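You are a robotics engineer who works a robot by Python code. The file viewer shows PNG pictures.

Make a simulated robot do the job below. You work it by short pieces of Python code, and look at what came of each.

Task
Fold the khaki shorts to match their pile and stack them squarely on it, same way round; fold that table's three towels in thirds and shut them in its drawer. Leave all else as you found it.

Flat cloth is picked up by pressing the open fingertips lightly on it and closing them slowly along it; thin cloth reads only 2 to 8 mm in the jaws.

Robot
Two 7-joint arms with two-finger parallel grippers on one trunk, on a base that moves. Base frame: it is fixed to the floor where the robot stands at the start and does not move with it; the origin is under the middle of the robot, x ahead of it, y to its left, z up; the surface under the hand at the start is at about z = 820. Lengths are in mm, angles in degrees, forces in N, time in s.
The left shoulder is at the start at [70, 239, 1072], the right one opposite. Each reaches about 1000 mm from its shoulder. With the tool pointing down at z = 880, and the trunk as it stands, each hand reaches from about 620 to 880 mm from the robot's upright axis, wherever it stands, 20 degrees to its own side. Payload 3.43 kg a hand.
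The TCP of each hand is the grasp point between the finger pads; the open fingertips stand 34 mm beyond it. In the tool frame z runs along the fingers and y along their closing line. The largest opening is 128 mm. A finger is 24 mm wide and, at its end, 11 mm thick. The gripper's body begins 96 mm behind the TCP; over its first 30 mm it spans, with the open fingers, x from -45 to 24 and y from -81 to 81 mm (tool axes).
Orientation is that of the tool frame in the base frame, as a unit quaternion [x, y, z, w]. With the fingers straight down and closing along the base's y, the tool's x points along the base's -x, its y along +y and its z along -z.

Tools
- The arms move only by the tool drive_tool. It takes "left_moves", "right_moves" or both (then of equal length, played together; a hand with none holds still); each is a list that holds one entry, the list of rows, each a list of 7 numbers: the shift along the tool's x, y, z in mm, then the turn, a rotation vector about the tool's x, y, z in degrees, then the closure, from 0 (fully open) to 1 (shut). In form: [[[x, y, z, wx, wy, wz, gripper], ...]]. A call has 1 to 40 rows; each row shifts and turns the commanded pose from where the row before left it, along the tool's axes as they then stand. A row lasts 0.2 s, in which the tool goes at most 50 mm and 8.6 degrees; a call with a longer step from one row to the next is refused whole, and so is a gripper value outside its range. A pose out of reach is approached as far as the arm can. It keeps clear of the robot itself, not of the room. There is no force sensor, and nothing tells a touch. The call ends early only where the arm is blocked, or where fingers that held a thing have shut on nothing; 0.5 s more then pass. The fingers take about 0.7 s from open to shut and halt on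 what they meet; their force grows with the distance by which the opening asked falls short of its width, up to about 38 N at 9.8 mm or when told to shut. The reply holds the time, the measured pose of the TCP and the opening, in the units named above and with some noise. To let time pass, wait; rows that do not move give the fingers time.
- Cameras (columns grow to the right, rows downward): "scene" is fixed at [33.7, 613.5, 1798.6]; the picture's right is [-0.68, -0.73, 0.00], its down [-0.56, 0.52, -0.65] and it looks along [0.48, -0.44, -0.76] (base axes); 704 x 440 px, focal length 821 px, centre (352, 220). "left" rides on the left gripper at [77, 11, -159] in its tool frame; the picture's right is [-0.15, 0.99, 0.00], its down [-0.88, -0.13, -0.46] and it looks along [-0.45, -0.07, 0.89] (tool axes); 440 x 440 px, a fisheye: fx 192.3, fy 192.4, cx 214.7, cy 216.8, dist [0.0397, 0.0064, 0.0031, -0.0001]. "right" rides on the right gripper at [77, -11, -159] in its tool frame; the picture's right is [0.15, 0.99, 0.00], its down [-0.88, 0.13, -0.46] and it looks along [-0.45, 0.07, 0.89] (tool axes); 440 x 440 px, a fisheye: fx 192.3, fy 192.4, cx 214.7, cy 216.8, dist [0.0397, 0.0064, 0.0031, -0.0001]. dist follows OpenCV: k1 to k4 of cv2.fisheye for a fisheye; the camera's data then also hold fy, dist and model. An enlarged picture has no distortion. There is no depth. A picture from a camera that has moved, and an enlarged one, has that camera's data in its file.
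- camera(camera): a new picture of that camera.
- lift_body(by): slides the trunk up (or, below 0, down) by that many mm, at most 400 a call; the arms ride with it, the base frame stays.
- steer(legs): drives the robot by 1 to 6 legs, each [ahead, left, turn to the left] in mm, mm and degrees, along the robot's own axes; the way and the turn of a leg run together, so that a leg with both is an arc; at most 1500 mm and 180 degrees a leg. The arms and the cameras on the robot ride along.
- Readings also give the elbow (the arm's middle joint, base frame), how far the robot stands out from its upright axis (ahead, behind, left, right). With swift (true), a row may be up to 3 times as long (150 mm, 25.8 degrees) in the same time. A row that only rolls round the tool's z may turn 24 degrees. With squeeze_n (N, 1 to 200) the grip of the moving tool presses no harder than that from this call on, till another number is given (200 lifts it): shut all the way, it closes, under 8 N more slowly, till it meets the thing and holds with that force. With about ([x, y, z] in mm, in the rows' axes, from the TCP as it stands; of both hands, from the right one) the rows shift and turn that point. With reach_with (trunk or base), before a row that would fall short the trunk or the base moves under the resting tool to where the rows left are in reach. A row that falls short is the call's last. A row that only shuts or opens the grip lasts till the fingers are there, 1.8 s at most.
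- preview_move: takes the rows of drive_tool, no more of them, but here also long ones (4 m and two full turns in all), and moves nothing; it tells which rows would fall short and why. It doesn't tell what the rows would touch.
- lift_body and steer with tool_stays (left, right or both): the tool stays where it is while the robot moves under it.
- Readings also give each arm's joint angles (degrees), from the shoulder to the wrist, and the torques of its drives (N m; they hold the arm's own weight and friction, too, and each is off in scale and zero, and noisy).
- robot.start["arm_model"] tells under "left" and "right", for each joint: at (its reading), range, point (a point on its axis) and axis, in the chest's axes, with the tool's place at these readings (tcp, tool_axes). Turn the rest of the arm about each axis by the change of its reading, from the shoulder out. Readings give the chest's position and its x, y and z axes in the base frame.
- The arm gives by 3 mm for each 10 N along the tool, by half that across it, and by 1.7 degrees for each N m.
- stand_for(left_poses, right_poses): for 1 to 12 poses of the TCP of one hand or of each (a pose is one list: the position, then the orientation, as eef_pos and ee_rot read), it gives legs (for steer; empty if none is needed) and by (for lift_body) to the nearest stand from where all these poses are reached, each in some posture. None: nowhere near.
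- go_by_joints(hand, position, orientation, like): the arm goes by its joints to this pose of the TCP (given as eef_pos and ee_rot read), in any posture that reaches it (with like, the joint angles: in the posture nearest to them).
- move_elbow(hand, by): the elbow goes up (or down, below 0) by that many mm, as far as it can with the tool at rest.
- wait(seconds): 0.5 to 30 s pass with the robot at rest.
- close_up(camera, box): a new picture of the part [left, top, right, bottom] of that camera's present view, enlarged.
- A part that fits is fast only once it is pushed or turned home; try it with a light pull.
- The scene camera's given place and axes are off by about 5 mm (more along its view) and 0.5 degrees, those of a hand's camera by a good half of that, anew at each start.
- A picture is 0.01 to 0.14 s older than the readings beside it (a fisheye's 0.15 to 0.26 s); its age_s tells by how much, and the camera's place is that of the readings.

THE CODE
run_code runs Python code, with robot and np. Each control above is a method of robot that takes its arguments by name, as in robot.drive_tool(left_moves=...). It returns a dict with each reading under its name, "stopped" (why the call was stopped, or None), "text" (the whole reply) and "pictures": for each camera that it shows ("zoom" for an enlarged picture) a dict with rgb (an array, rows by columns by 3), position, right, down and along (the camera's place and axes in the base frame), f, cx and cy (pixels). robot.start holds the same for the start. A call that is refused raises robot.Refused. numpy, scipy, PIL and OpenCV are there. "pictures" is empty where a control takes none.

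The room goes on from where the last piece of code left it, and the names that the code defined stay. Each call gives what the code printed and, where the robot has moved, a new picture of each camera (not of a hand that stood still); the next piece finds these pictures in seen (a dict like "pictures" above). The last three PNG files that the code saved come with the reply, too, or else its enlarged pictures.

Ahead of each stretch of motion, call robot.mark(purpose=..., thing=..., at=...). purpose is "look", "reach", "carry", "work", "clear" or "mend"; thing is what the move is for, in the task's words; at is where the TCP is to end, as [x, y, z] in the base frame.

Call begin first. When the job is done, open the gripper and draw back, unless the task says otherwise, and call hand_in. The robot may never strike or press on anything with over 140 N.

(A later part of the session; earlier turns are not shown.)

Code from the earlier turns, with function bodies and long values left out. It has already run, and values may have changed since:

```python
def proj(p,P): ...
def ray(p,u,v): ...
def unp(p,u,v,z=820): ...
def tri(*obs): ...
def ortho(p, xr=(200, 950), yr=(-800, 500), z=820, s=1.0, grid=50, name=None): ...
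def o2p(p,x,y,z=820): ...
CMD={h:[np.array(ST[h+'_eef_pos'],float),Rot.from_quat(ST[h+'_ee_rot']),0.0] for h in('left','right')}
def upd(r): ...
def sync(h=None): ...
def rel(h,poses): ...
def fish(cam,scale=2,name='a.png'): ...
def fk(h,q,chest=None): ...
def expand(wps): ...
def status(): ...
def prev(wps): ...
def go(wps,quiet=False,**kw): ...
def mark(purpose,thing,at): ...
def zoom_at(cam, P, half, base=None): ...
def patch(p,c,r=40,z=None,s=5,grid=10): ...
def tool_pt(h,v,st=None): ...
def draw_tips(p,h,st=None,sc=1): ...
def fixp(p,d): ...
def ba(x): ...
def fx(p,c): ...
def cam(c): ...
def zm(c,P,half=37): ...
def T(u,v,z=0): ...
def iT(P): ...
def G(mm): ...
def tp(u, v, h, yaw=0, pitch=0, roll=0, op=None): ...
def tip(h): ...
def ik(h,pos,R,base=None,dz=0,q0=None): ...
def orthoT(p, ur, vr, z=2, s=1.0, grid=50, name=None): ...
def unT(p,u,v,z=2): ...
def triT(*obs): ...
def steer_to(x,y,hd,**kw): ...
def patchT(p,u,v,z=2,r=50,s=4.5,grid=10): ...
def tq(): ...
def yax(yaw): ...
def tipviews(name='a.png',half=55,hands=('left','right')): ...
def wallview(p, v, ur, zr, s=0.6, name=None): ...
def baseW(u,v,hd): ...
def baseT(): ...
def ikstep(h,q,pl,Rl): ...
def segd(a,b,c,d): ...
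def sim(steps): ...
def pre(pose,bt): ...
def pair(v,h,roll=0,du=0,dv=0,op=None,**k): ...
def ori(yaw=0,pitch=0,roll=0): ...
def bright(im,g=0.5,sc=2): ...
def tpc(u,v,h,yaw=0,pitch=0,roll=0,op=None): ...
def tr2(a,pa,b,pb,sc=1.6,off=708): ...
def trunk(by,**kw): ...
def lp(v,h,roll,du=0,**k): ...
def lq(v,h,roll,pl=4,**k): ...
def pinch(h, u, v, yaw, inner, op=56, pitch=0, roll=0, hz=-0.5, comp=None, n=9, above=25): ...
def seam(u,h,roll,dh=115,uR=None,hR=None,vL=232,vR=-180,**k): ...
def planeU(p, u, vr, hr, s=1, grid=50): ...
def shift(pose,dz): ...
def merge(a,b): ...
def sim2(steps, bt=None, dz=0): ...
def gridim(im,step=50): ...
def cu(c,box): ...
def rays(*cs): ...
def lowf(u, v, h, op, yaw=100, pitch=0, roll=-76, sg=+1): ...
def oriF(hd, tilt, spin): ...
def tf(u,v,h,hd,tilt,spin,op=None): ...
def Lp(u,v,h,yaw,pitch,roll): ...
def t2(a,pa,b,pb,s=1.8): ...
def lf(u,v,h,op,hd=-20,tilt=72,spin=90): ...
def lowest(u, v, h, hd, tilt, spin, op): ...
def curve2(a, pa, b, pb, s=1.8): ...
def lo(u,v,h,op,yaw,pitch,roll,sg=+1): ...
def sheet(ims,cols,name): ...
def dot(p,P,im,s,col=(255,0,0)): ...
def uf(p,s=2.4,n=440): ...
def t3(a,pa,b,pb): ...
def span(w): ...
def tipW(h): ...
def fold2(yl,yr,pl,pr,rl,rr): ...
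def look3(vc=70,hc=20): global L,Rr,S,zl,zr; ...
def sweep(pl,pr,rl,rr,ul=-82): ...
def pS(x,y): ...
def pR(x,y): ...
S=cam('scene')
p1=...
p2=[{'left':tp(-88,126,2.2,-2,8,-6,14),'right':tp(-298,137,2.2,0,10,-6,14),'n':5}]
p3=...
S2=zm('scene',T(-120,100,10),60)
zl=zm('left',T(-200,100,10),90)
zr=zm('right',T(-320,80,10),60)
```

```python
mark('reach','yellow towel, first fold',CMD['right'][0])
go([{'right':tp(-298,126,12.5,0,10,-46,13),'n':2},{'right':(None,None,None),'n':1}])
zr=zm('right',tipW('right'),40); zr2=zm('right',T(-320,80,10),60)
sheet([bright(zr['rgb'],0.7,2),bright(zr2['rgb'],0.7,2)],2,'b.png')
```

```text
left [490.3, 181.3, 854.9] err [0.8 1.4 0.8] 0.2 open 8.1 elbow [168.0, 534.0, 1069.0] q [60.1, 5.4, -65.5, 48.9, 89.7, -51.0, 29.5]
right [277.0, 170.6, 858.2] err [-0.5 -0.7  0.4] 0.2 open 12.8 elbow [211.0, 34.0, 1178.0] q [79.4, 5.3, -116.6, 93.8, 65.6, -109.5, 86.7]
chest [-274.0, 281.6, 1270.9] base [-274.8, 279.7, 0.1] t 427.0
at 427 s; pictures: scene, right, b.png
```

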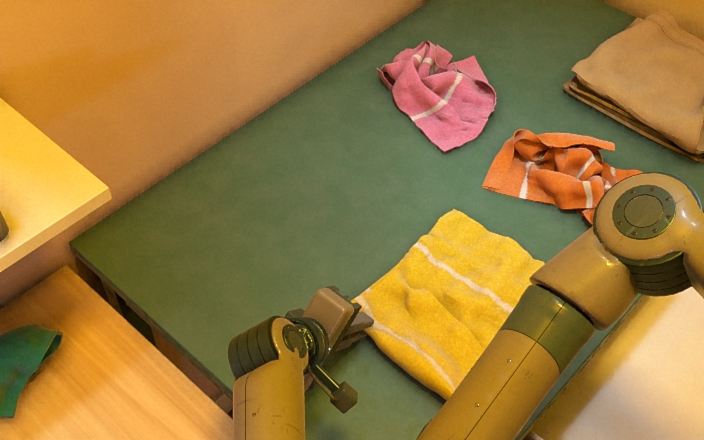

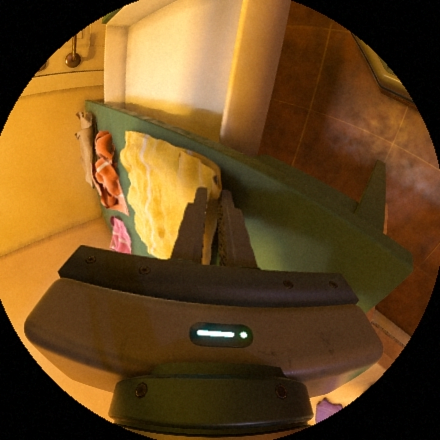

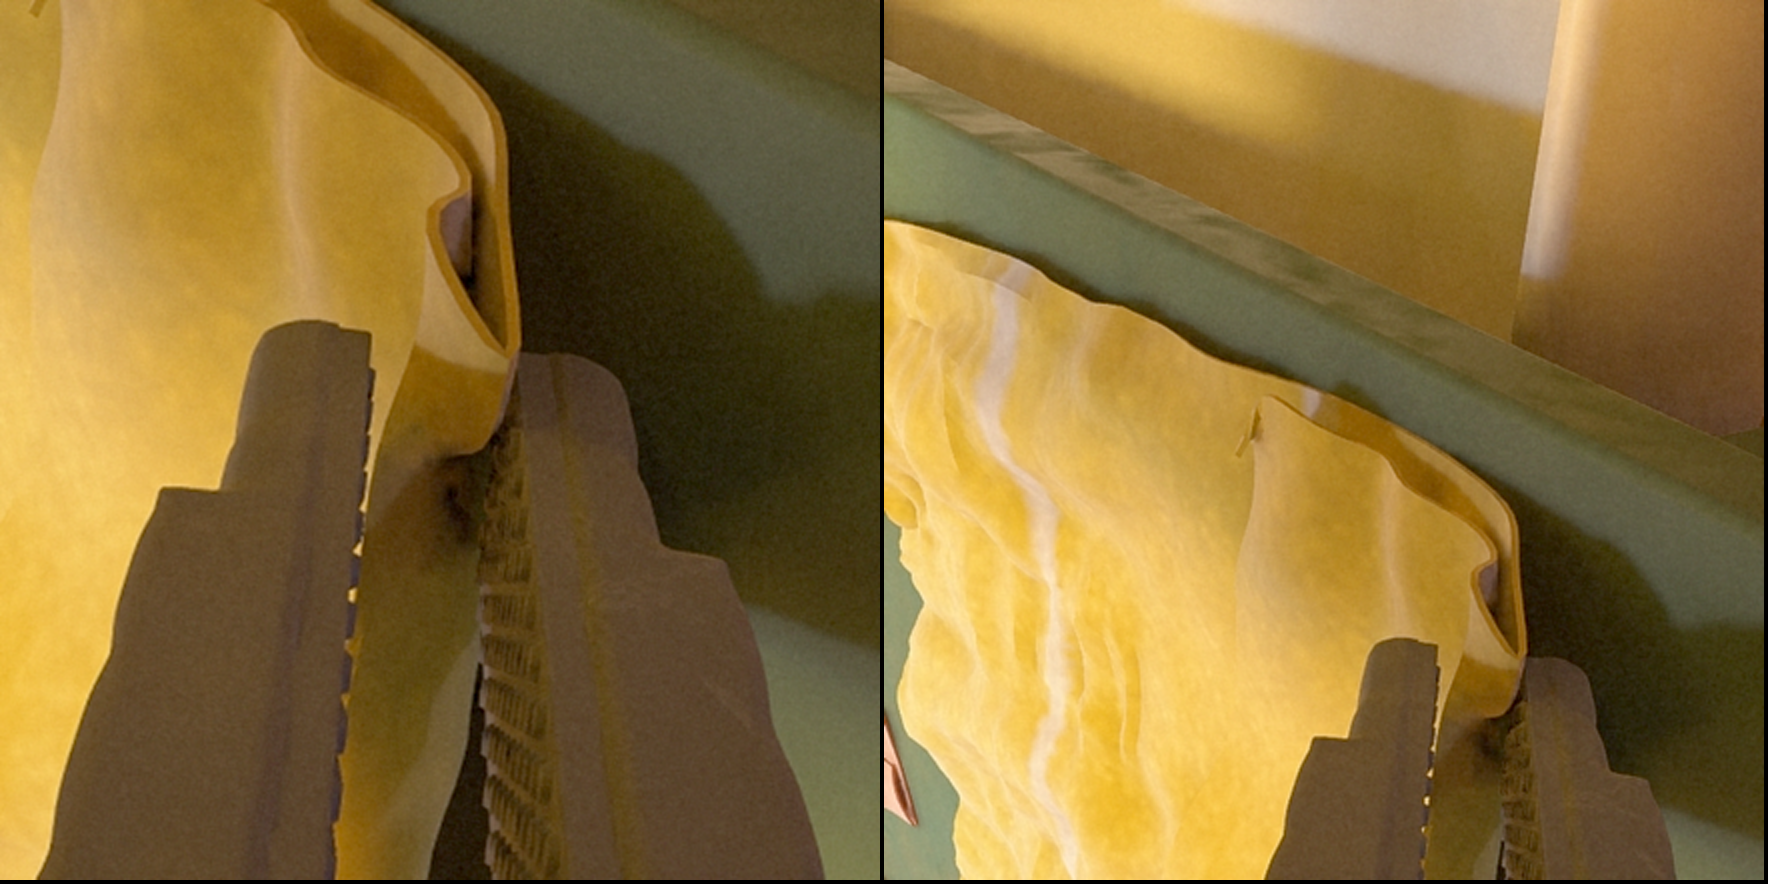

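```python
go([{'right':tp(-298,129,9,0,10,-46,0),'n':2},{'right':(None,None,None),'n':2}])
zr=zm('right',tipW('right'),40)
mark('carry','yellow towel, into the drawer',tp(-590,-70,-100,0,0,45,0)[0])
l1=[{'left':tp(-88,118,60,-2,10,-34,0),'right':tp(-298,124,60,0,10,-34,0),'v':18}]
go(l1)
zl2=zm('left',tipW('left'),60); zr2=zm('right',tipW('right'),60)
sheet([bright(zr['rgb'],0.7,1.5),bright(zl2['rgb'],0.7,1.5),bright(zr2['rgb'],0.7,1.5)],3,'b.png')
```

```text
left [490.3, 181.3, 854.9] err [0.8 1.4 0.8] 0.2 open 8.4 elbow [168.0, 534.0, 1069.0] q [60.1, 5.4, -65.5, 48.8, 89.7, -50.9, 29.5]
right [276.4, 173.1, 855.5] err [-0.8 -1.2  1.2] 0.0 open 2.6 elbow [214.0, 46.0, 1191.0] q [81.4, 3.6, -120.1, 93.3, 68.4, -106.4, 88.1]
chest [-274.0, 281.7, 1271.1] base [-274.8, 279.7, 0.1] t 427.9
left [488.8, 173.6, 910.9] err [ 0.3 -0.8  1.1] 0.2 open 8.4 elbow [192.0, 534.0, 1121.0] q [68.4, 5.6, -73.1, 57.4, 78.9, -57.6, 49.2]
right [277.8, 162.8, 910.8] err [-0.2 -1.2  1. ] 0.3 open 2.6 elbow [217.0, -15.0, 1255.0] q [89.9, 11.8, -116.4, 105.0, 72.8, -98.6, 89.6]
chest [-273.6, 281.1, 1269.3] base [-274.8, 279.7, 0.1] t 430.1
at 430 s; pictures: scene, right, left, b.png
```

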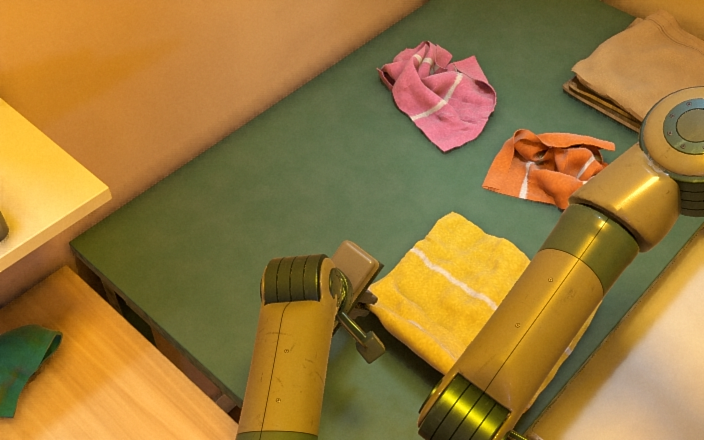

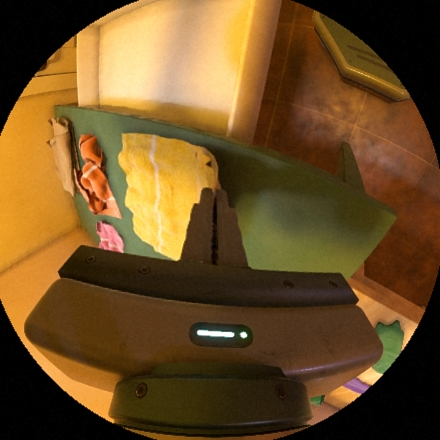

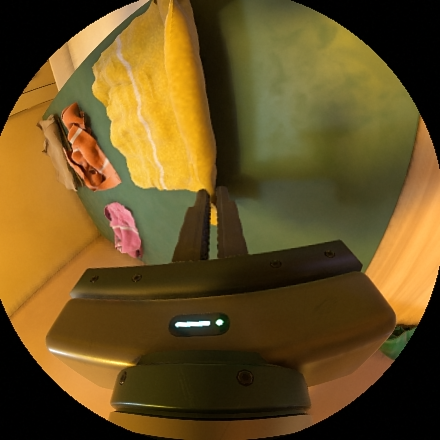

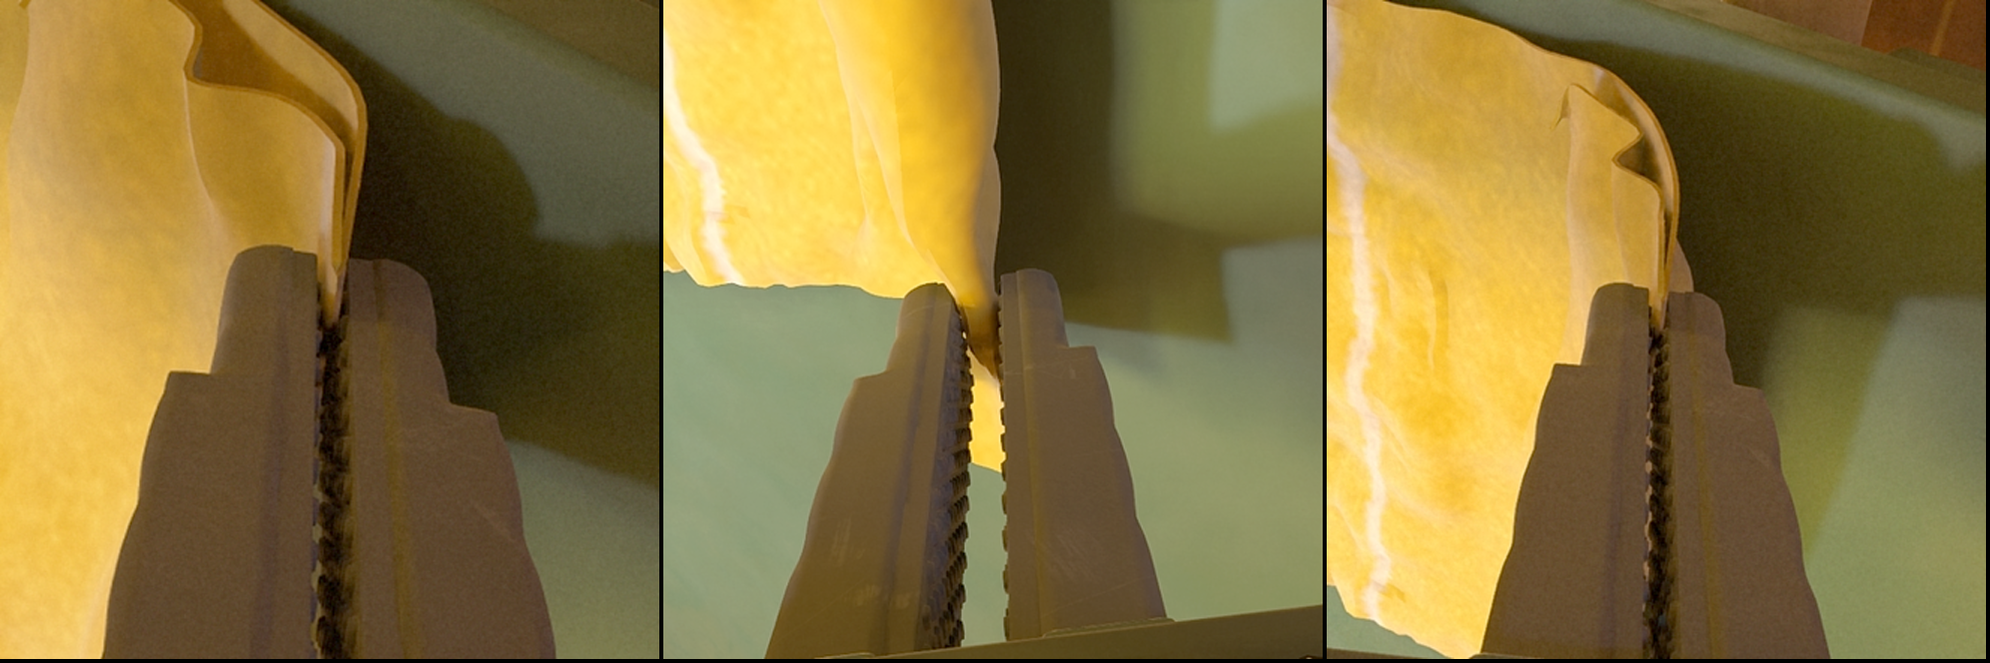

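```python
FL=-128
def pair(uc,vc,h,yaw,rl,rr,pl,pr,sp=210,opl=0,opr=0,**kw):
    d=np.array([np.cos(np.radians(yaw)),np.sin(np.radians(yaw))])*sp/2
    w={'left':tp(uc+d[0],vc+d[1],h,yaw-2,pl,rl,opl),'right':tp(uc-d[0],vc-d[1],h,yaw,pr,rr,opr)}; w.update(kw); return w
l2=[pair(-200,110,190,0,-20,-18,12,10,v=35),pair(-290,110,320,0,-8,-6,14,10,v=35)]
def laydrawer(v0,uc=-486,pl=16,pr=4,rl=44,rr=54):
    a=[pair(uc,v0-85,318,14,0,0,pl,pr+4),pair(uc,v0-85,FL+300,14,0,0,pl,pr+4,v=35)]
    b=[pair(uc,v0-55,FL+268,4,-5,-5,pl,pr+2,v=20),pair(uc,v0+50,FL+240,0,-10,-10,pl,pr,v=30),pair(uc,v0+160,FL+125,0,-5,-5,pl,pr,v=30)]
    c=[pair(uc,v0+110,FL+95,0,18,22,pl,pr,v=22),pair(uc,v0+30,FL+34,0,rl,rr,pl,pr,v=22)]
    return a,b,c
for bt,dz in [((-1000,-180,0),-60),((-1020,-200,-8),-80)]:
    print(bt); a,b,c=laydrawer(-105)
    sim([('arms',l2),('base',bt),('trunk',dz),('arms',a+b+c)])
```

```text
(-1000, -180, 0)
  gap 47 vmin -197 | l e0 q[83, 1, -77, 61, 77, -75, 62] el[-334, 482, 402] | r e0 q[101, 26, -104, 117, 83, -95, 84] el[-415, -133, 514]
  gap 39 vmin -263 | l e0 q[96, -1, -77, 74, 81, -93, 77] el[-338, 464, 499] | r e0 q[112, 37, -90, 131, 102, -94, 88] el[-478, -198, 584]
base (-1000, -180, 0) {'left': array([-325.7, -323.9,  322.9]), 'right': array([-535.1, -339.7,  322.1])}
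trunk -60
  gap 25 vmin -695 | l e0 q[102, 15, -75, 96, 87, -107, 92] el[-518, 137, 481] | r e0 q[116, 23, -82, 126, 112, -90, 91] el[-567, -557, 572]
  gap 25 vmin -621 | l e0 q[90, 17, -83, 103, 76, -99, 96] el[-510, 151, 393] | r e0 q[104, 21, -94, 134, 92, -83, 99] el[-530, -546, 484]
  gap 20 vmin -588 | l e0 q[86, 23, -82, 108, 73, -91, 86] el[-524, 196, 363] | r e0 q[102, 9, -98, 126, 93, -85, 111] el[-510, -459, 473]
  gap 14 vmin -489 | l e0 q[81, 40, -81, 114, 73, -82, 73] el[-582, 304, 338] | r e0 q[99, -9, -100, 105, 97, -88, 112] el[-516, -325, 450]
  gap 14 vmin -487 | l e0 q[72, 49, -86, 111, 64, -73, 63] el[-640, 361, 295] | r e0 q[88, -21, -107, 86, 87, -79, 108] el[-542, -238, 362]
  gap 14 vmin -487 | l e0 q[74, 30, -95, 106, 53, -94, 74] el[-558, 245, 278] | r e0 q[82, 2, -110, 112, 60, -57, 121] el[-506, -404, 312]
  gap 15 vmin -675 | l e0 q[69, 4, -108, 80, 49, -109, 75] el[-530, 52, 227] | r e0 q[60, 30, -109, 115, 25, -22, 117] el[-601, -610, 181]
(-1020, -200, -8)
  gap 47 vmin -197 | l e0 q[83, 1, -77, 61, 77, -75, 62] el[-334, 482, 402] | r e0 q[101, 26, -104, 117, 83, -95, 84] el[-415, -133, 514]
  gap 39 vmin -263 | l e0 q[96, -1, -77, 74, 81, -93, 77] el[-338, 464, 499] | r e0 q[112, 37, -90, 131, 102, -94, 88] el[-478, -198, 584]
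base (-1020, -200, -8) {'left': array([-372. , -436.1,  322.9]), 'right': array([-581.5, -422.6,  322.1])}
trunk -80
  gap 25 vmin -768 | l e0 q[103, 27, -74, 100, 89, -110, 92] el[-513, 132, 464] | r e0 q[116, 12, -81, 114, 112, -91, 82] el[-617, -561, 559]
  gap 25 vmin -627 | l e0 q[91, 29, -80, 108, 78, -101, 96] el[-506, 150, 379] | r e0 q[105, 11, -92, 123, 95, -83, 90] el[-583, -558, 476]
  gap 20 vmin -602 | l e0 q[86, 36, -80, 112, 75, -93, 85] el[-523, 195, 350] | r e0 q[104, 0, -96, 114, 96, -85, 101] el[-567, -474, 468]
  gap 14 vmin -515 | l e0 q[81, 52, -77, 117, 76, -83, 71] el[-589, 300, 329] | r e0 q[102, -19, -98, 93, 99, -88, 101] el[-576, -338, 444]
  gap 12 vmin -515 | l e0 q[71, 62, -83, 114, 67, -72, 61] el[-650, 354, 295] | r e42 q[73, -22, -91, 84, 71, -94, 97] el[-591, -314, 254]
  gap 13 vmin -515 | l e0 q[73, 43, -91, 111, 54, -96, 73] el[-561, 245, 269] | r e13 q[66, -5, -91, 102, 60, -75, 100] el[-589, -433, 196]
  gap 15 vmin -684 | l e0 q[70, 16, -103, 89, 48, -112, 76] el[-516, 60, 214] | r e0 q[50, 22, -91, 109, 56, -33, 79] el[-689, -620, 102]
at 430 s; pictures: none, as the robot has not moved
```

```python
l2=[pair(-198,100,180,0,-20,-18,12,10,v=30),pair(-250,95,320,0,-6,-4,12,8,v=30)]
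print(prev(l2)); go(l2); upd(robot.wait(seconds=1.0))
S2=zm('scene',T(-250,95,170),170); L=cam('left'); Rr=cam('right')
zl2=zm('left',T(-230,95,170),90); zr2=zm('right',T(-370,95,170),60)
sheet([bright(S2['rgb'],0.9,1.6)],1,'a.png'); sheet([bright(zl2['rgb'],0.7,2),bright(zr2['rgb'],0.7,2)],2,'b.png')
```

```text
11 rows: every row is in reach
True
left [431.6, 131.0, 1176.6] err [-1.3 -0.8  1. ] 0.2 open 8.4 elbow [206.0, 436.0, 1328.0] q [96.7, -7.5, -76.6, 56.9, 79.8, -93.7, 66.2]
right [223.9, 114.0, 1176.7] err [-2.  -0.5  1.4] 0.2 open 2.3 elbow [121.0, -203.0, 1397.0] q [111.0, 39.4, -91.6, 123.9, 101.2, -93.4, 79.8]
chest [-274.0, 279.8, 1270.9] base [-274.8, 279.7, 0.1] t 433.8
at 435 s; pictures: scene, right, left, a.png, b.png
```

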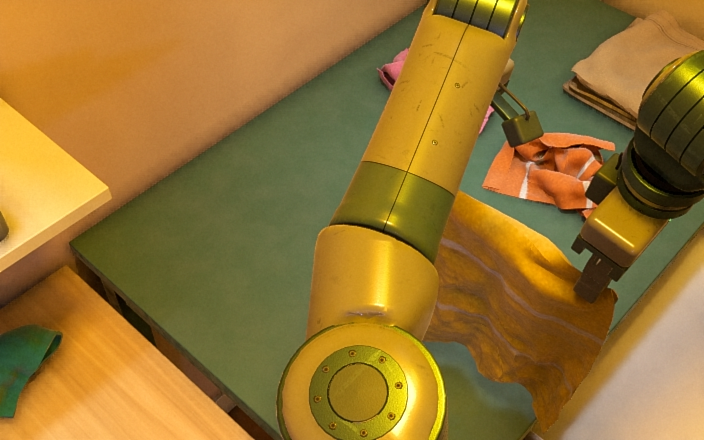

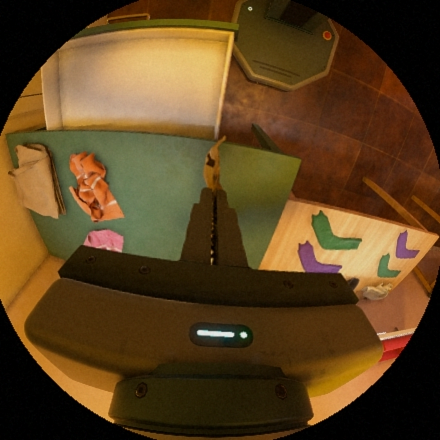

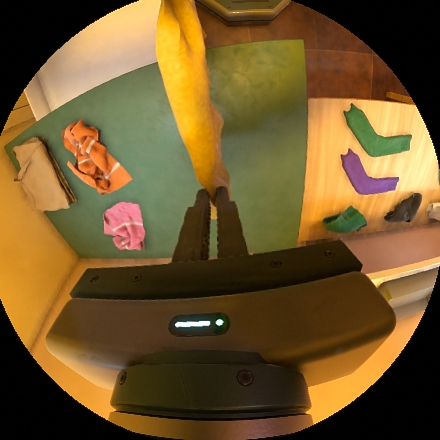

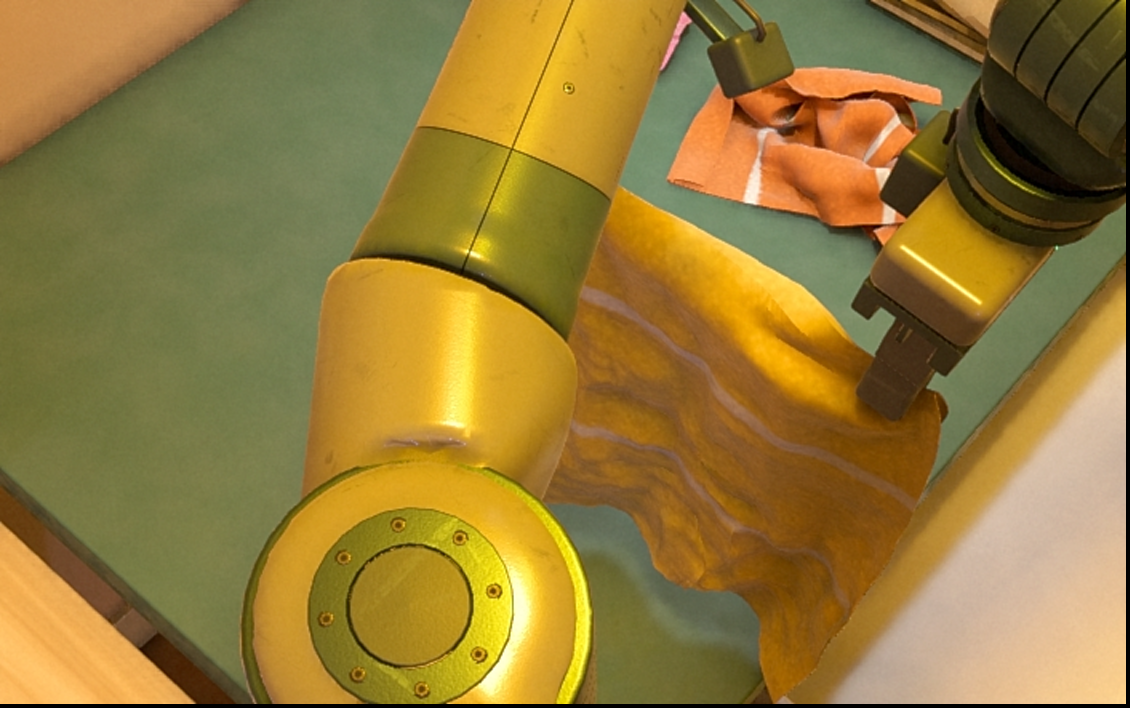

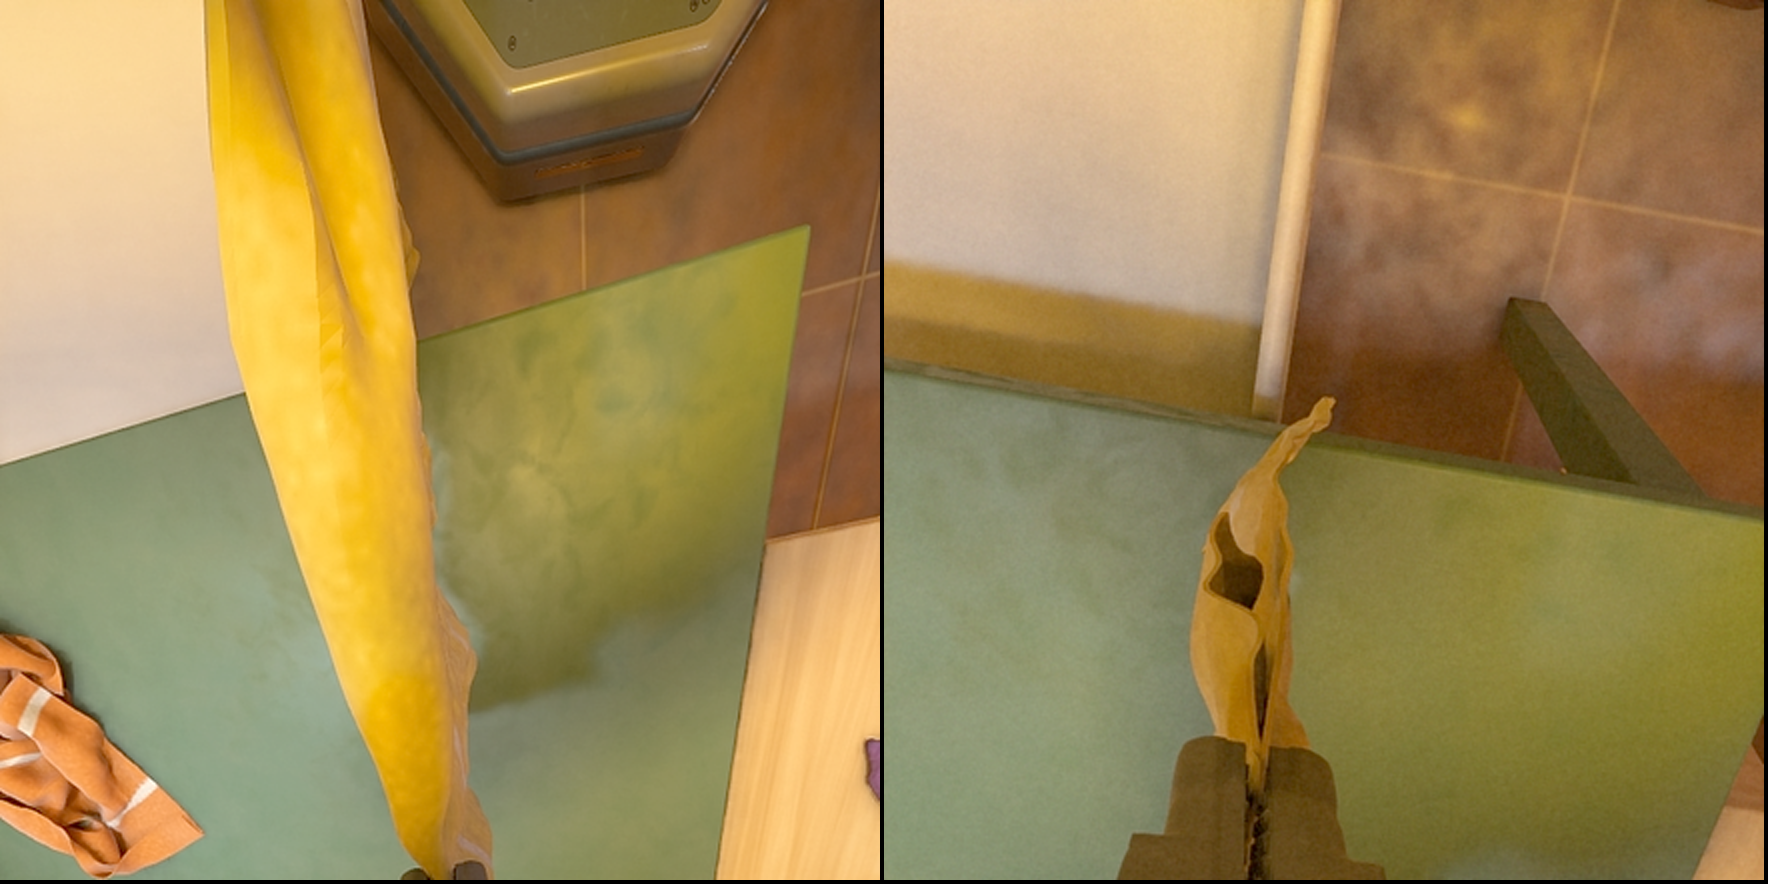

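```python
l3=[pair(-325,135,318,0,-3,-2,12,6,v=30)]
def laydrawer(v0,uc=-483,pl=13,pr=3,rl=44,rr=54):
    a=[pair(uc,v0-90,316,10,0,0,pl,pr+2),pair(uc,v0-90,FL+300,10,0,0,pl,pr+2,v=35)]
    b=[pair(uc,v0-55,FL+268,4,-5,-5,pl,pr+2,v=20),pair(uc,v0+50,FL+240,0,-10,-10,pl,pr,v=30),pair(uc,v0+160,FL+125,0,-5,-5,pl,pr,v=30)]
    c=[pair(uc,v0+110,FL+95,0,18,22,pl,pr,v=22),pair(uc,v0+30,FL+34,0,rl,rr,pl,pr,v=22)]
    return a,b,c
a,b,c=laydrawer(-105)
sim([('arms',l3),('base',(-1000,-140,0)),('arms',a+b+c)])
sim([('arms',l3),('base',(-1000,-140,0)),('trunk',-80),('arms',a+b+c)])
```

```text
gap 33 vmin -272 | l e0 q[96, 0, -76, 80, 82, -100, 81] el[-337, 472, 499] | r e0 q[112, 36, -89, 133, 107, -90, 92] el[-474, -193, 587]
base (-1000, -140, 0) {'left': array([-362.1, -260. ,  320.5]), 'right': array([-571.5, -275.8,  319.3])}
  gap 26 vmin -644 | l e0 q[96, 10, -77, 92, 83, -104, 89] el[-505, 136, 498] | r e0 q[111, 28, -88, 131, 107, -87, 93] el[-562, -552, 592]
  gap 26 vmin -615 | l e0 q[85, 11, -84, 96, 72, -95, 91] el[-504, 146, 411] | r e0 q[98, 26, -100, 136, 86, -82, 100] el[-534, -542, 496]
  gap 26 vmin -579 | l e0 q[81, 18, -84, 101, 69, -88, 85] el[-516, 197, 384] | r e0 q[95, 14, -102, 129, 84, -85, 110] el[-508, -459, 480]
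  gap 21 vmin -488 | l e0 q[76, 34, -83, 108, 70, -79, 73] el[-564, 306, 363] | r e0 q[92, -4, -103, 109, 89, -87, 113] el[-504, -322, 456]
  gap 20 vmin -447 | l e0 q[68, 42, -88, 104, 62, -71, 64] el[-615, 362, 322] | r e0 q[80, -16, -110, 89, 79, -79, 108] el[-533, -236, 368]
  gap 20 vmin -474 | l e0 q[70, 23, -97, 96, 52, -91, 74] el[-548, 235, 305] | r e0 q[73, 8, -111, 111, 54, -56, 115] el[-521, -410, 315]
  gap 21 vmin -655 | l e0 q[64, -5, -109, 61, 48, -103, 71] el[-553, 25, 252] | r e0 q[56, 33, -111, 108, 31, -12, 106] el[-625, -590, 225]
  gap 33 vmin -272 | l e0 q[96, 0, -76, 80, 82, -100, 81] el[-337, 472, 499] | r e0 q[112, 36, -89, 133, 107, -90, 92] el[-474, -193, 587]
base (-1000, -140, 0) {'left': array([-362.1, -260. ,  320.5]), 'right': array([-571.5, -275.8,  319.3])}
trunk -80
  gap 26 vmin -654 | l e0 q[102, 8, -73, 87, 88, -108, 86] el[-512, 124, 467] | r e0 q[118, 28, -83, 125, 117, -92, 89] el[-584, -553, 557]
  gap 26 vmin -618 | l e0 q[91, 10, -80, 95, 78, -100, 90] el[-502, 142, 378] | r e0 q[106, 27, -93, 134, 98, -84, 97] el[-548, -548, 475]
  gap 26 vmin -585 | l e0 q[86, 17, -79, 101, 76, -94, 84] el[-511, 194, 347] | r e0 q[104, 15, -97, 129, 96, -85, 108] el[-520, -465, 469]
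  gap 21 vmin -493 | l e0 q[81, 33, -77, 109, 76, -87, 73] el[-557, 304, 318] | r e0 q[102, -3, -99, 110, 99, -87, 111] el[-512, -326, 450]
  gap 20 vmin -447 | l e0 q[72, 44, -82, 109, 67, -79, 64] el[-612, 370, 272] | r e0 q[90, -16, -106, 94, 88, -79, 110] el[-525, -236, 362]
  gap 20 vmin -472 | l e0 q[75, 25, -93, 102, 58, -98, 74] el[-540, 246, 264] | r e0 q[83, 7, -109, 117, 62, -58, 119] el[-505, -407, 306]
  gap 21 vmin -672 | l e0 q[71, -2, -106, 73, 53, -110, 73] el[-529, 49, 219] | r e0 q[63, 36, -110, 119, 33, -19, 109] el[-609, -608, 189]
at 435 s; pictures: none, as the robot has not moved
```

```python
go(l3,quiet=True); steer_to(*baseW(-1000,-140,0)); print(baseT())
print(prev(a+b+c)); go(a[:1]); upd(robot.wait(seconds=1.0))
S2=zm('scene',T(-400,-195,100),130); L=cam('left'); Rr=cam('right')
zl2=zm('left',T(-430,-195,20),70); zr2=zm('right',T(-560,-195,20),70)
sheet([bright(S2['rgb'],0.9,1.6)],1,'a.png'); sheet([bright(zl2['rgb'],0.7,2),bright(zr2['rgb'],0.7,2)],2,'b.png')
```

```text
left [245.6, -247.3, 1174.2] err [0. 0. 0.] 0.0 open 8.4 elbow [82.0, 72.0, 1329.0] q [96.8, 0.2, -77.9, 80.1, 82.7, -98.4, 81.1]
right [41.5, -277.6, 1174.5] err [0. 0. 0.] 0.0 open 2.3 elbow [47.0, -607.0, 1413.0] q [112.9, 36.0, -89.6, 133.3, 107.0, -90.0, 92.8]
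chest [-389.6, -176.6, 1270.5] base [-394.3, -178.9, 4.4] t 440.7
(np.float64(-1000.6), np.float64(-147.6), 0.0)
30 rows: every row is in reach
True
left [219.9, -162.2, 1172.0] err [ 0.3 -0.2  0.2] 0.3 open 8.4 elbow [72.0, 148.0, 1345.0] q [99.5, 10.5, -81.8, 93.2, 86.8, -99.6, 90.0]
right [21.3, -213.1, 1170.3] err [ 0.5  0.2 -0.6] 0.1 open 2.3 elbow [73.0, -545.0, 1418.0] q [111.7, 27.1, -87.9, 131.6, 107.0, -86.7, 94.5]
chest [-389.2, -176.5, 1269.8] base [-394.3, -179.0, 4.4] t 442.1
at 444 s; pictures: scene, right, left, a.png, b.png
```

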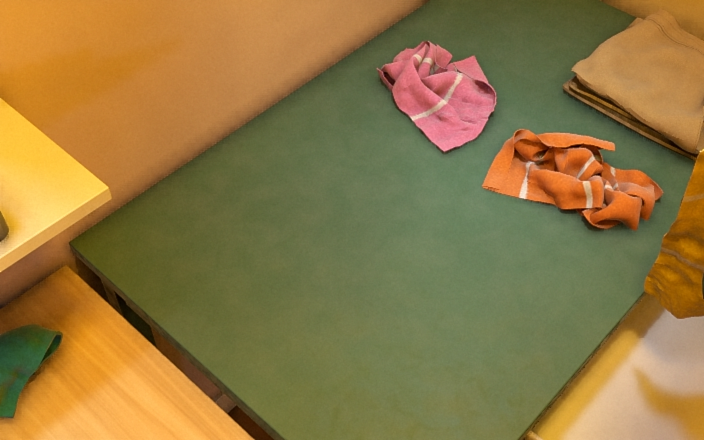

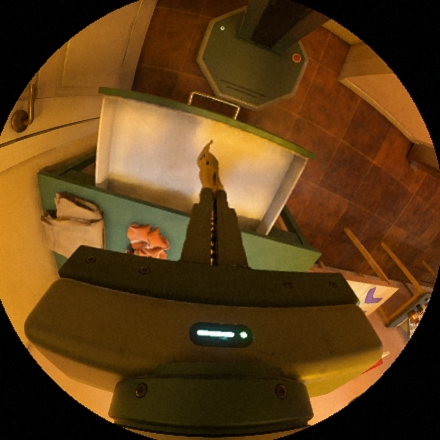

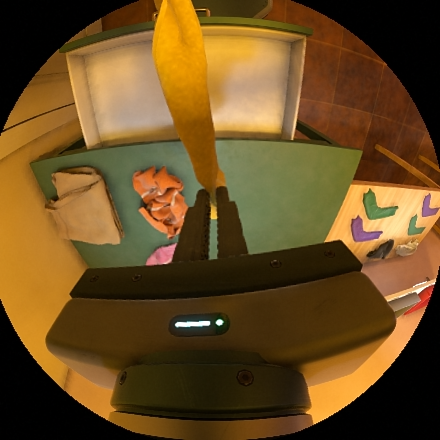

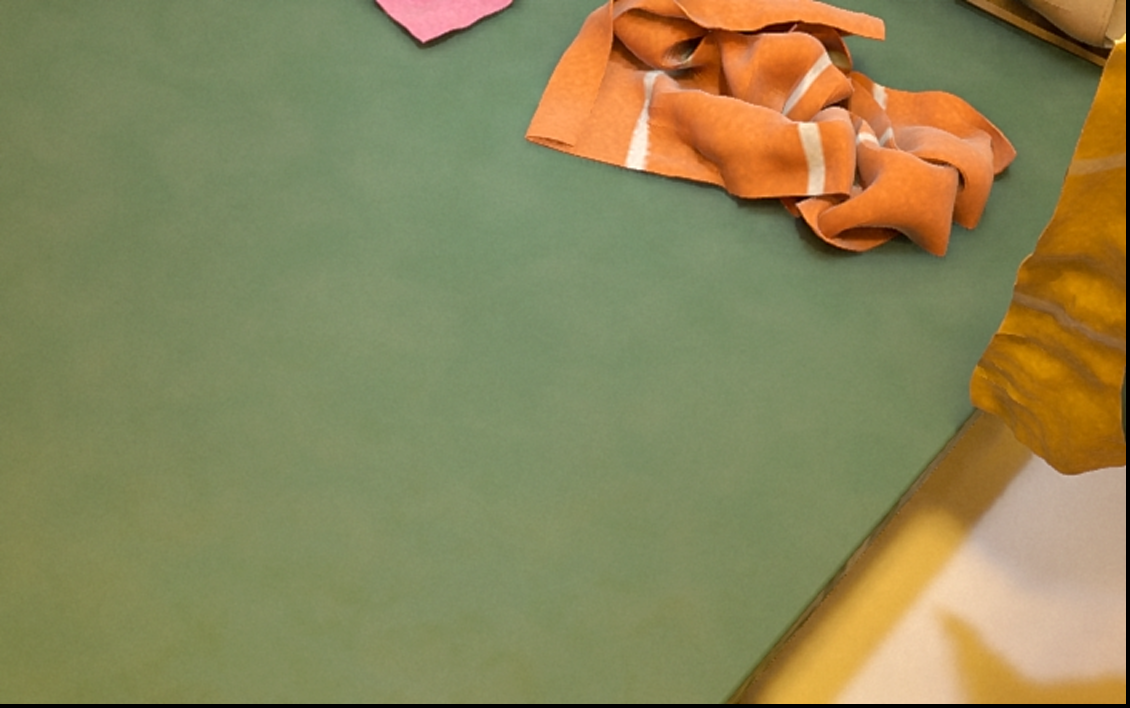

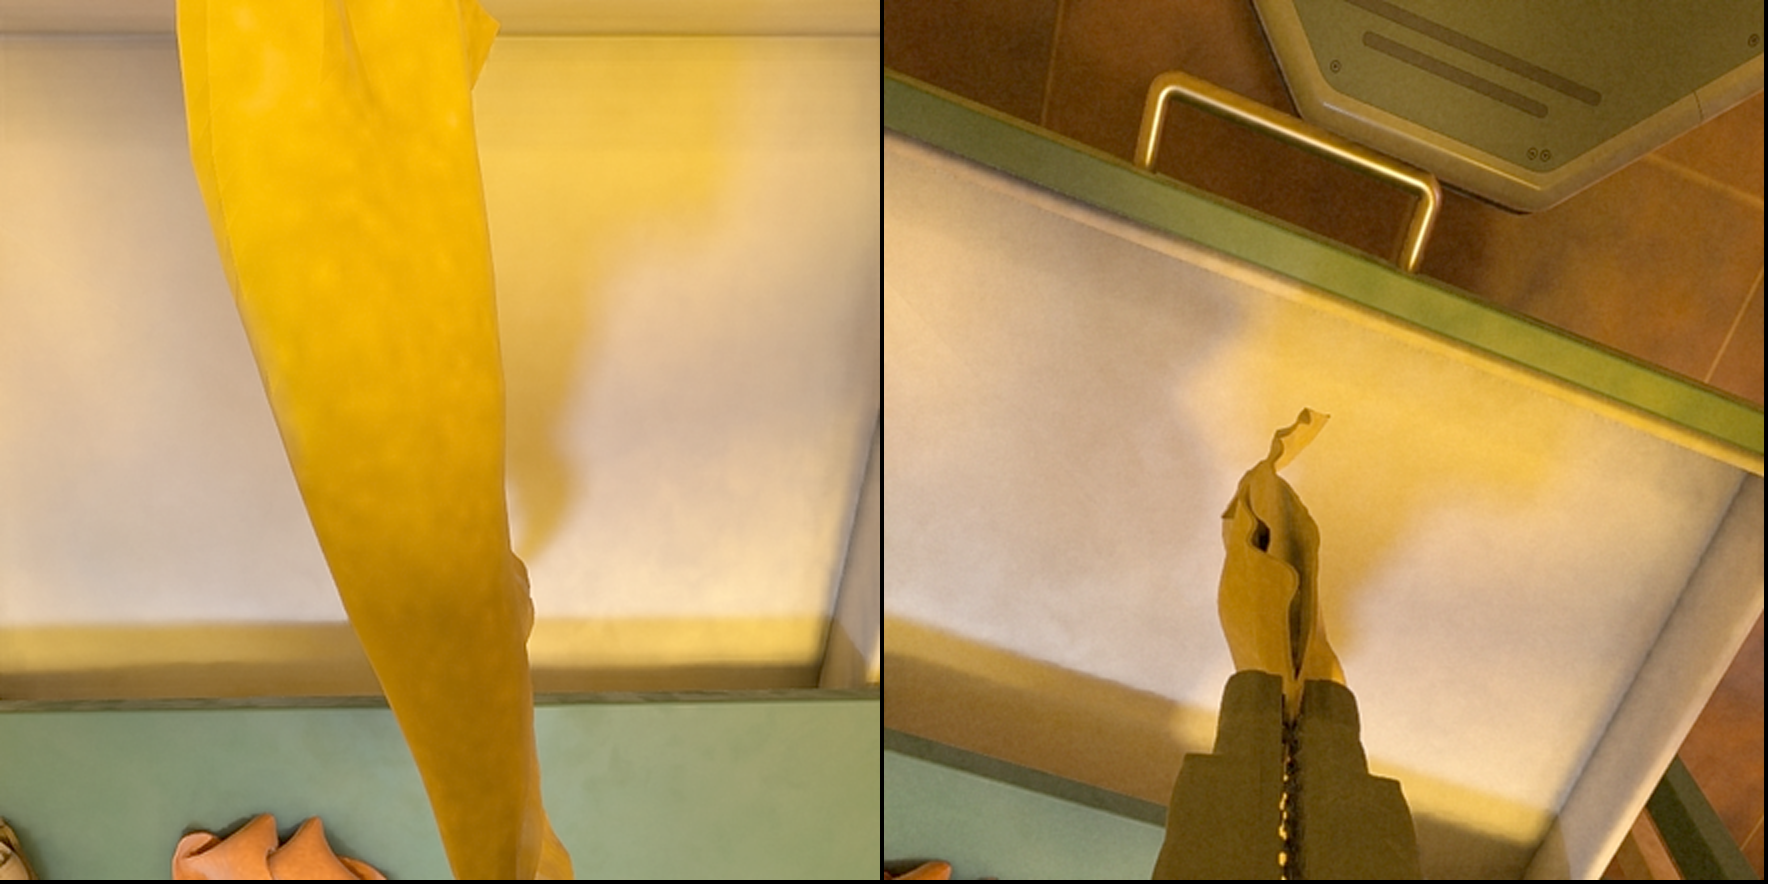

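```python
print('near corner',t3(zr2,(446/2,415/2),zl2,(498/2,25/2)))
for hh in(20,40,60): print('far corner',unT(S2,974/1.6,402/1.6,hh), unT(zr2,446/2,415/2,hh))
print('front top inner',unT(zr2,(1300-884)/2,308/2,-35),unT(zr2,(1300-884)/2,288/2,-28), 'table edge',unT(zl2,300/2,706/2,0))
print('floor front',unT(zl2,100/2,36/2,-128),unT(zl2,800/2,36/2,-128))
print('floor left',unT(zr2,(1560-884)/2,795/2,-128),unT(zr2,(1735-884)/2,490/2,-128),unT(zl2,835/2,600/2,-128))
print(t3(zr2,((1165-884)/2,85/2),zr2,((1165-884)/2,85/2)) if 0 else '')
```

```text
near corner ([-599.0, -186.0, 14.0], 13.7)
far corner [-345.8 -207.4   20. ] [-597.5 -200.6   20. ]
far corner [-349.2 -190.4   40. ] [-600.8 -202.1   40. ]
far corner [-352.6 -173.4   60. ] [-604.1 -203.6   60. ]
front top inner [-629.3 -226.   -35. ] [-637.8 -228.8  -28. ] table edge [-345.5 -299.5    0. ]
floor front [-627.5 -368.4 -128. ] [-629.1  -18.6 -128. ]
floor left [-380.5   56.  -128. ] [-610.7   59.5 -128. ] [-374.1   64.2 -128. ]
at 444 s; pictures: none, as the robot has not moved
```

```python
v0=-115; pl,pr=13,3
e1=[pair(-496,-200,270,8,0,0,pl,pr+2,v=25),pair(-494,-200,FL+300,8,0,0,pl,pr+2,v=33),
    pair(-491,v0-50,FL+268,4,-5,-5,pl,pr+2,v=20),pair(-488,v0+45,FL+242,0,-10,-10,pl,pr,v=28)]
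go(e1)
def lookD(vc,name='a.png'):
    global L,Rr,S,zl,zr,S2
    L=cam('left'); Rr=cam('right'); S2=zm('scene',T(-420,vc,-100),110)
    zl=zm('left',T(-480,vc,FL+10),85); zr=zm('right',T(-560,vc,FL+10),85)
    sheet([bright(zl['rgb'],0.75,2),bright(zr['rgb'],0.75,2)],2,'b.png')
    ur=(-660,-280); vr=(vc-200,vc+200)
    sheet([orthoT(p,ur,vr,z=FL+4,s=1.5,grid=20) for p in(S2,L,Rr)],3,name)
lookD(-90)
```

```text
left [208.2, -47.5, 969.2] err [ 0.6  1.2 -0.1] 0.2 open 8.4 elbow [15.0, 299.0, 1210.0] q [80.8, 32.2, -88.9, 108.7, 71.2, -76.2, 76.9]
right [4.6, -64.5, 966.8] err [ 0.7  0.  -1.3] 0.2 open 2.3 elbow [115.0, -327.0, 1282.0] q [92.6, -2.2, -103.6, 112.5, 88.5, -86.7, 114.1]
chest [-389.3, -173.3, 1270.2] base [-394.3, -178.8, 4.5] t 449.2
at 450 s; pictures: scene, right, left, b.png, a.png
```

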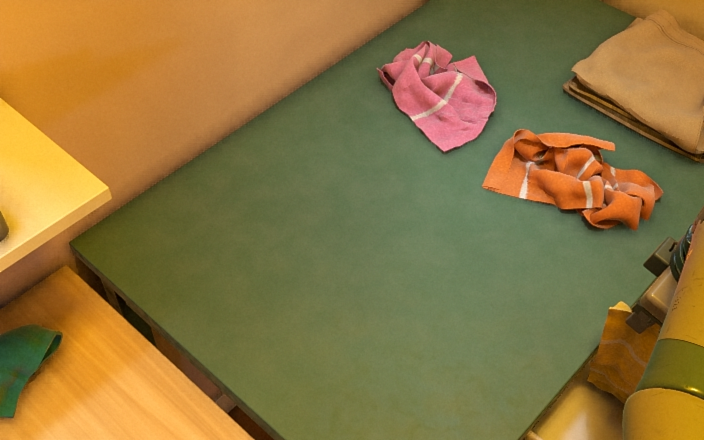

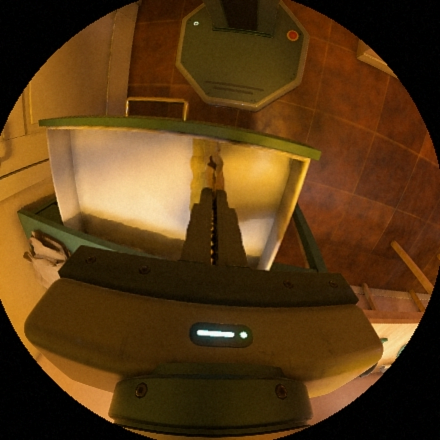

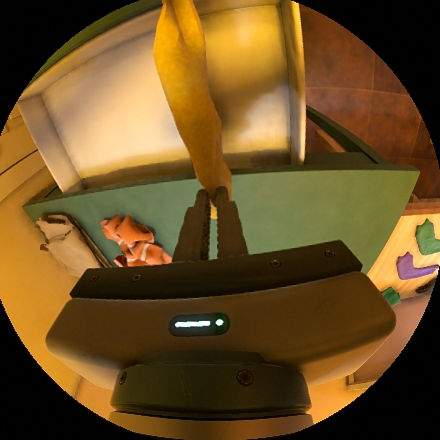

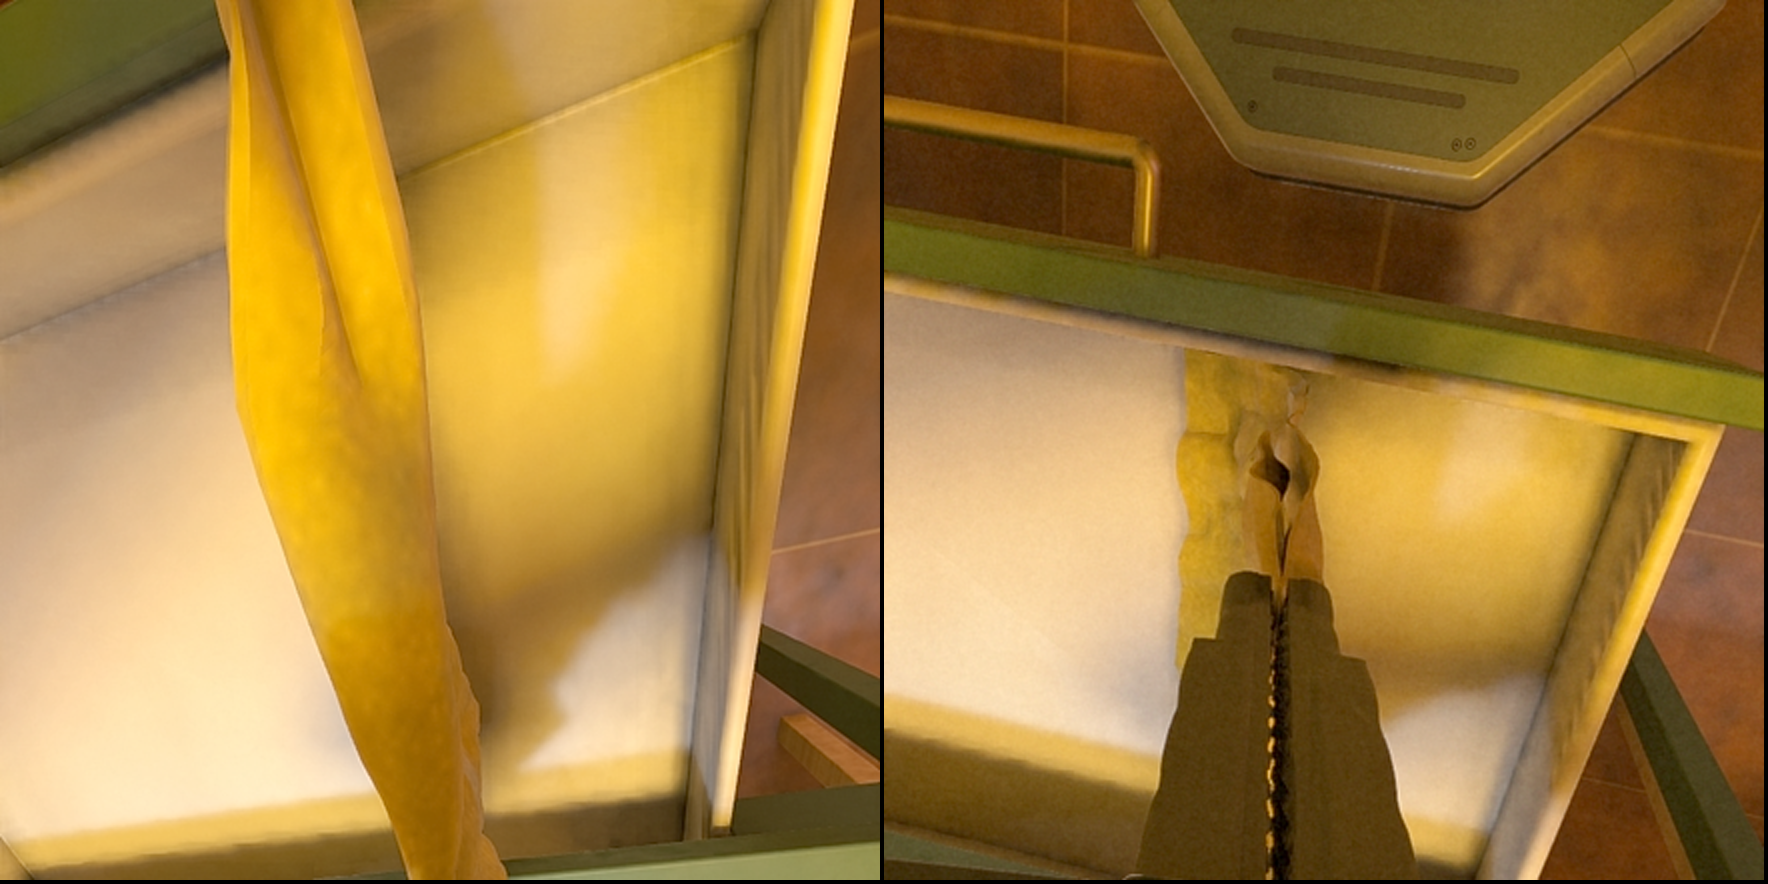

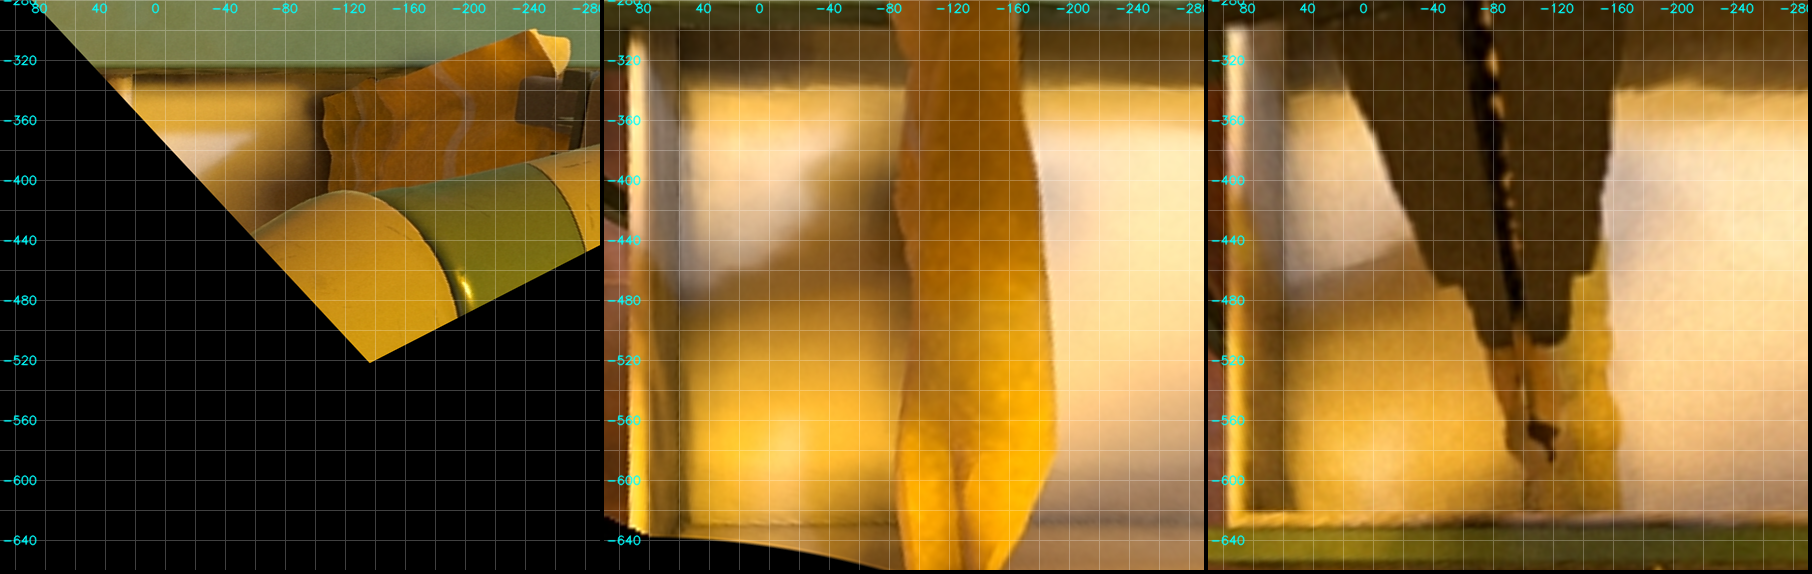

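```python
v0=-128
e2=[pair(-485,v0+90,FL+242,0,-10,-10,pl,pr,v=20),pair(-484,v0+125,FL+192,0,-8,-8,pl,pr,v=25),pair(-483,v0+168,FL+140,0,0,0,pl,pr,v=25),
    pair(-483,v0+120,FL+102,0,18,22,pl,pr,v=22)]
print(prev(e2)); mark('work','yellow towel, second fold',tp(-588,v0+20,FL+25,0,3,54,0)[0]); go(e2); lookD(-50)
```

```text
12 rows: every row is in reach
True
left [208.3, -2.0, 828.7] err [-0.2  0.5  0.5] 0.2 open 8.4 elbow [38.0, 226.0, 1152.0] q [74.1, 21.3, -102.5, 96.3, 55.7, -88.7, 77.6]
right [5.9, -22.0, 825.5] err [ 0.4 -1.1 -0.6] 0.1 open 2.3 elbow [101.0, -420.0, 1136.0] q [73.1, 9.9, -110.0, 113.7, 52.4, -57.7, 115.3]
chest [-389.4, -174.4, 1270.9] base [-394.3, -178.9, 4.5] t 452.9
at 453 s; pictures: scene, right, left, b.png, a.png
```

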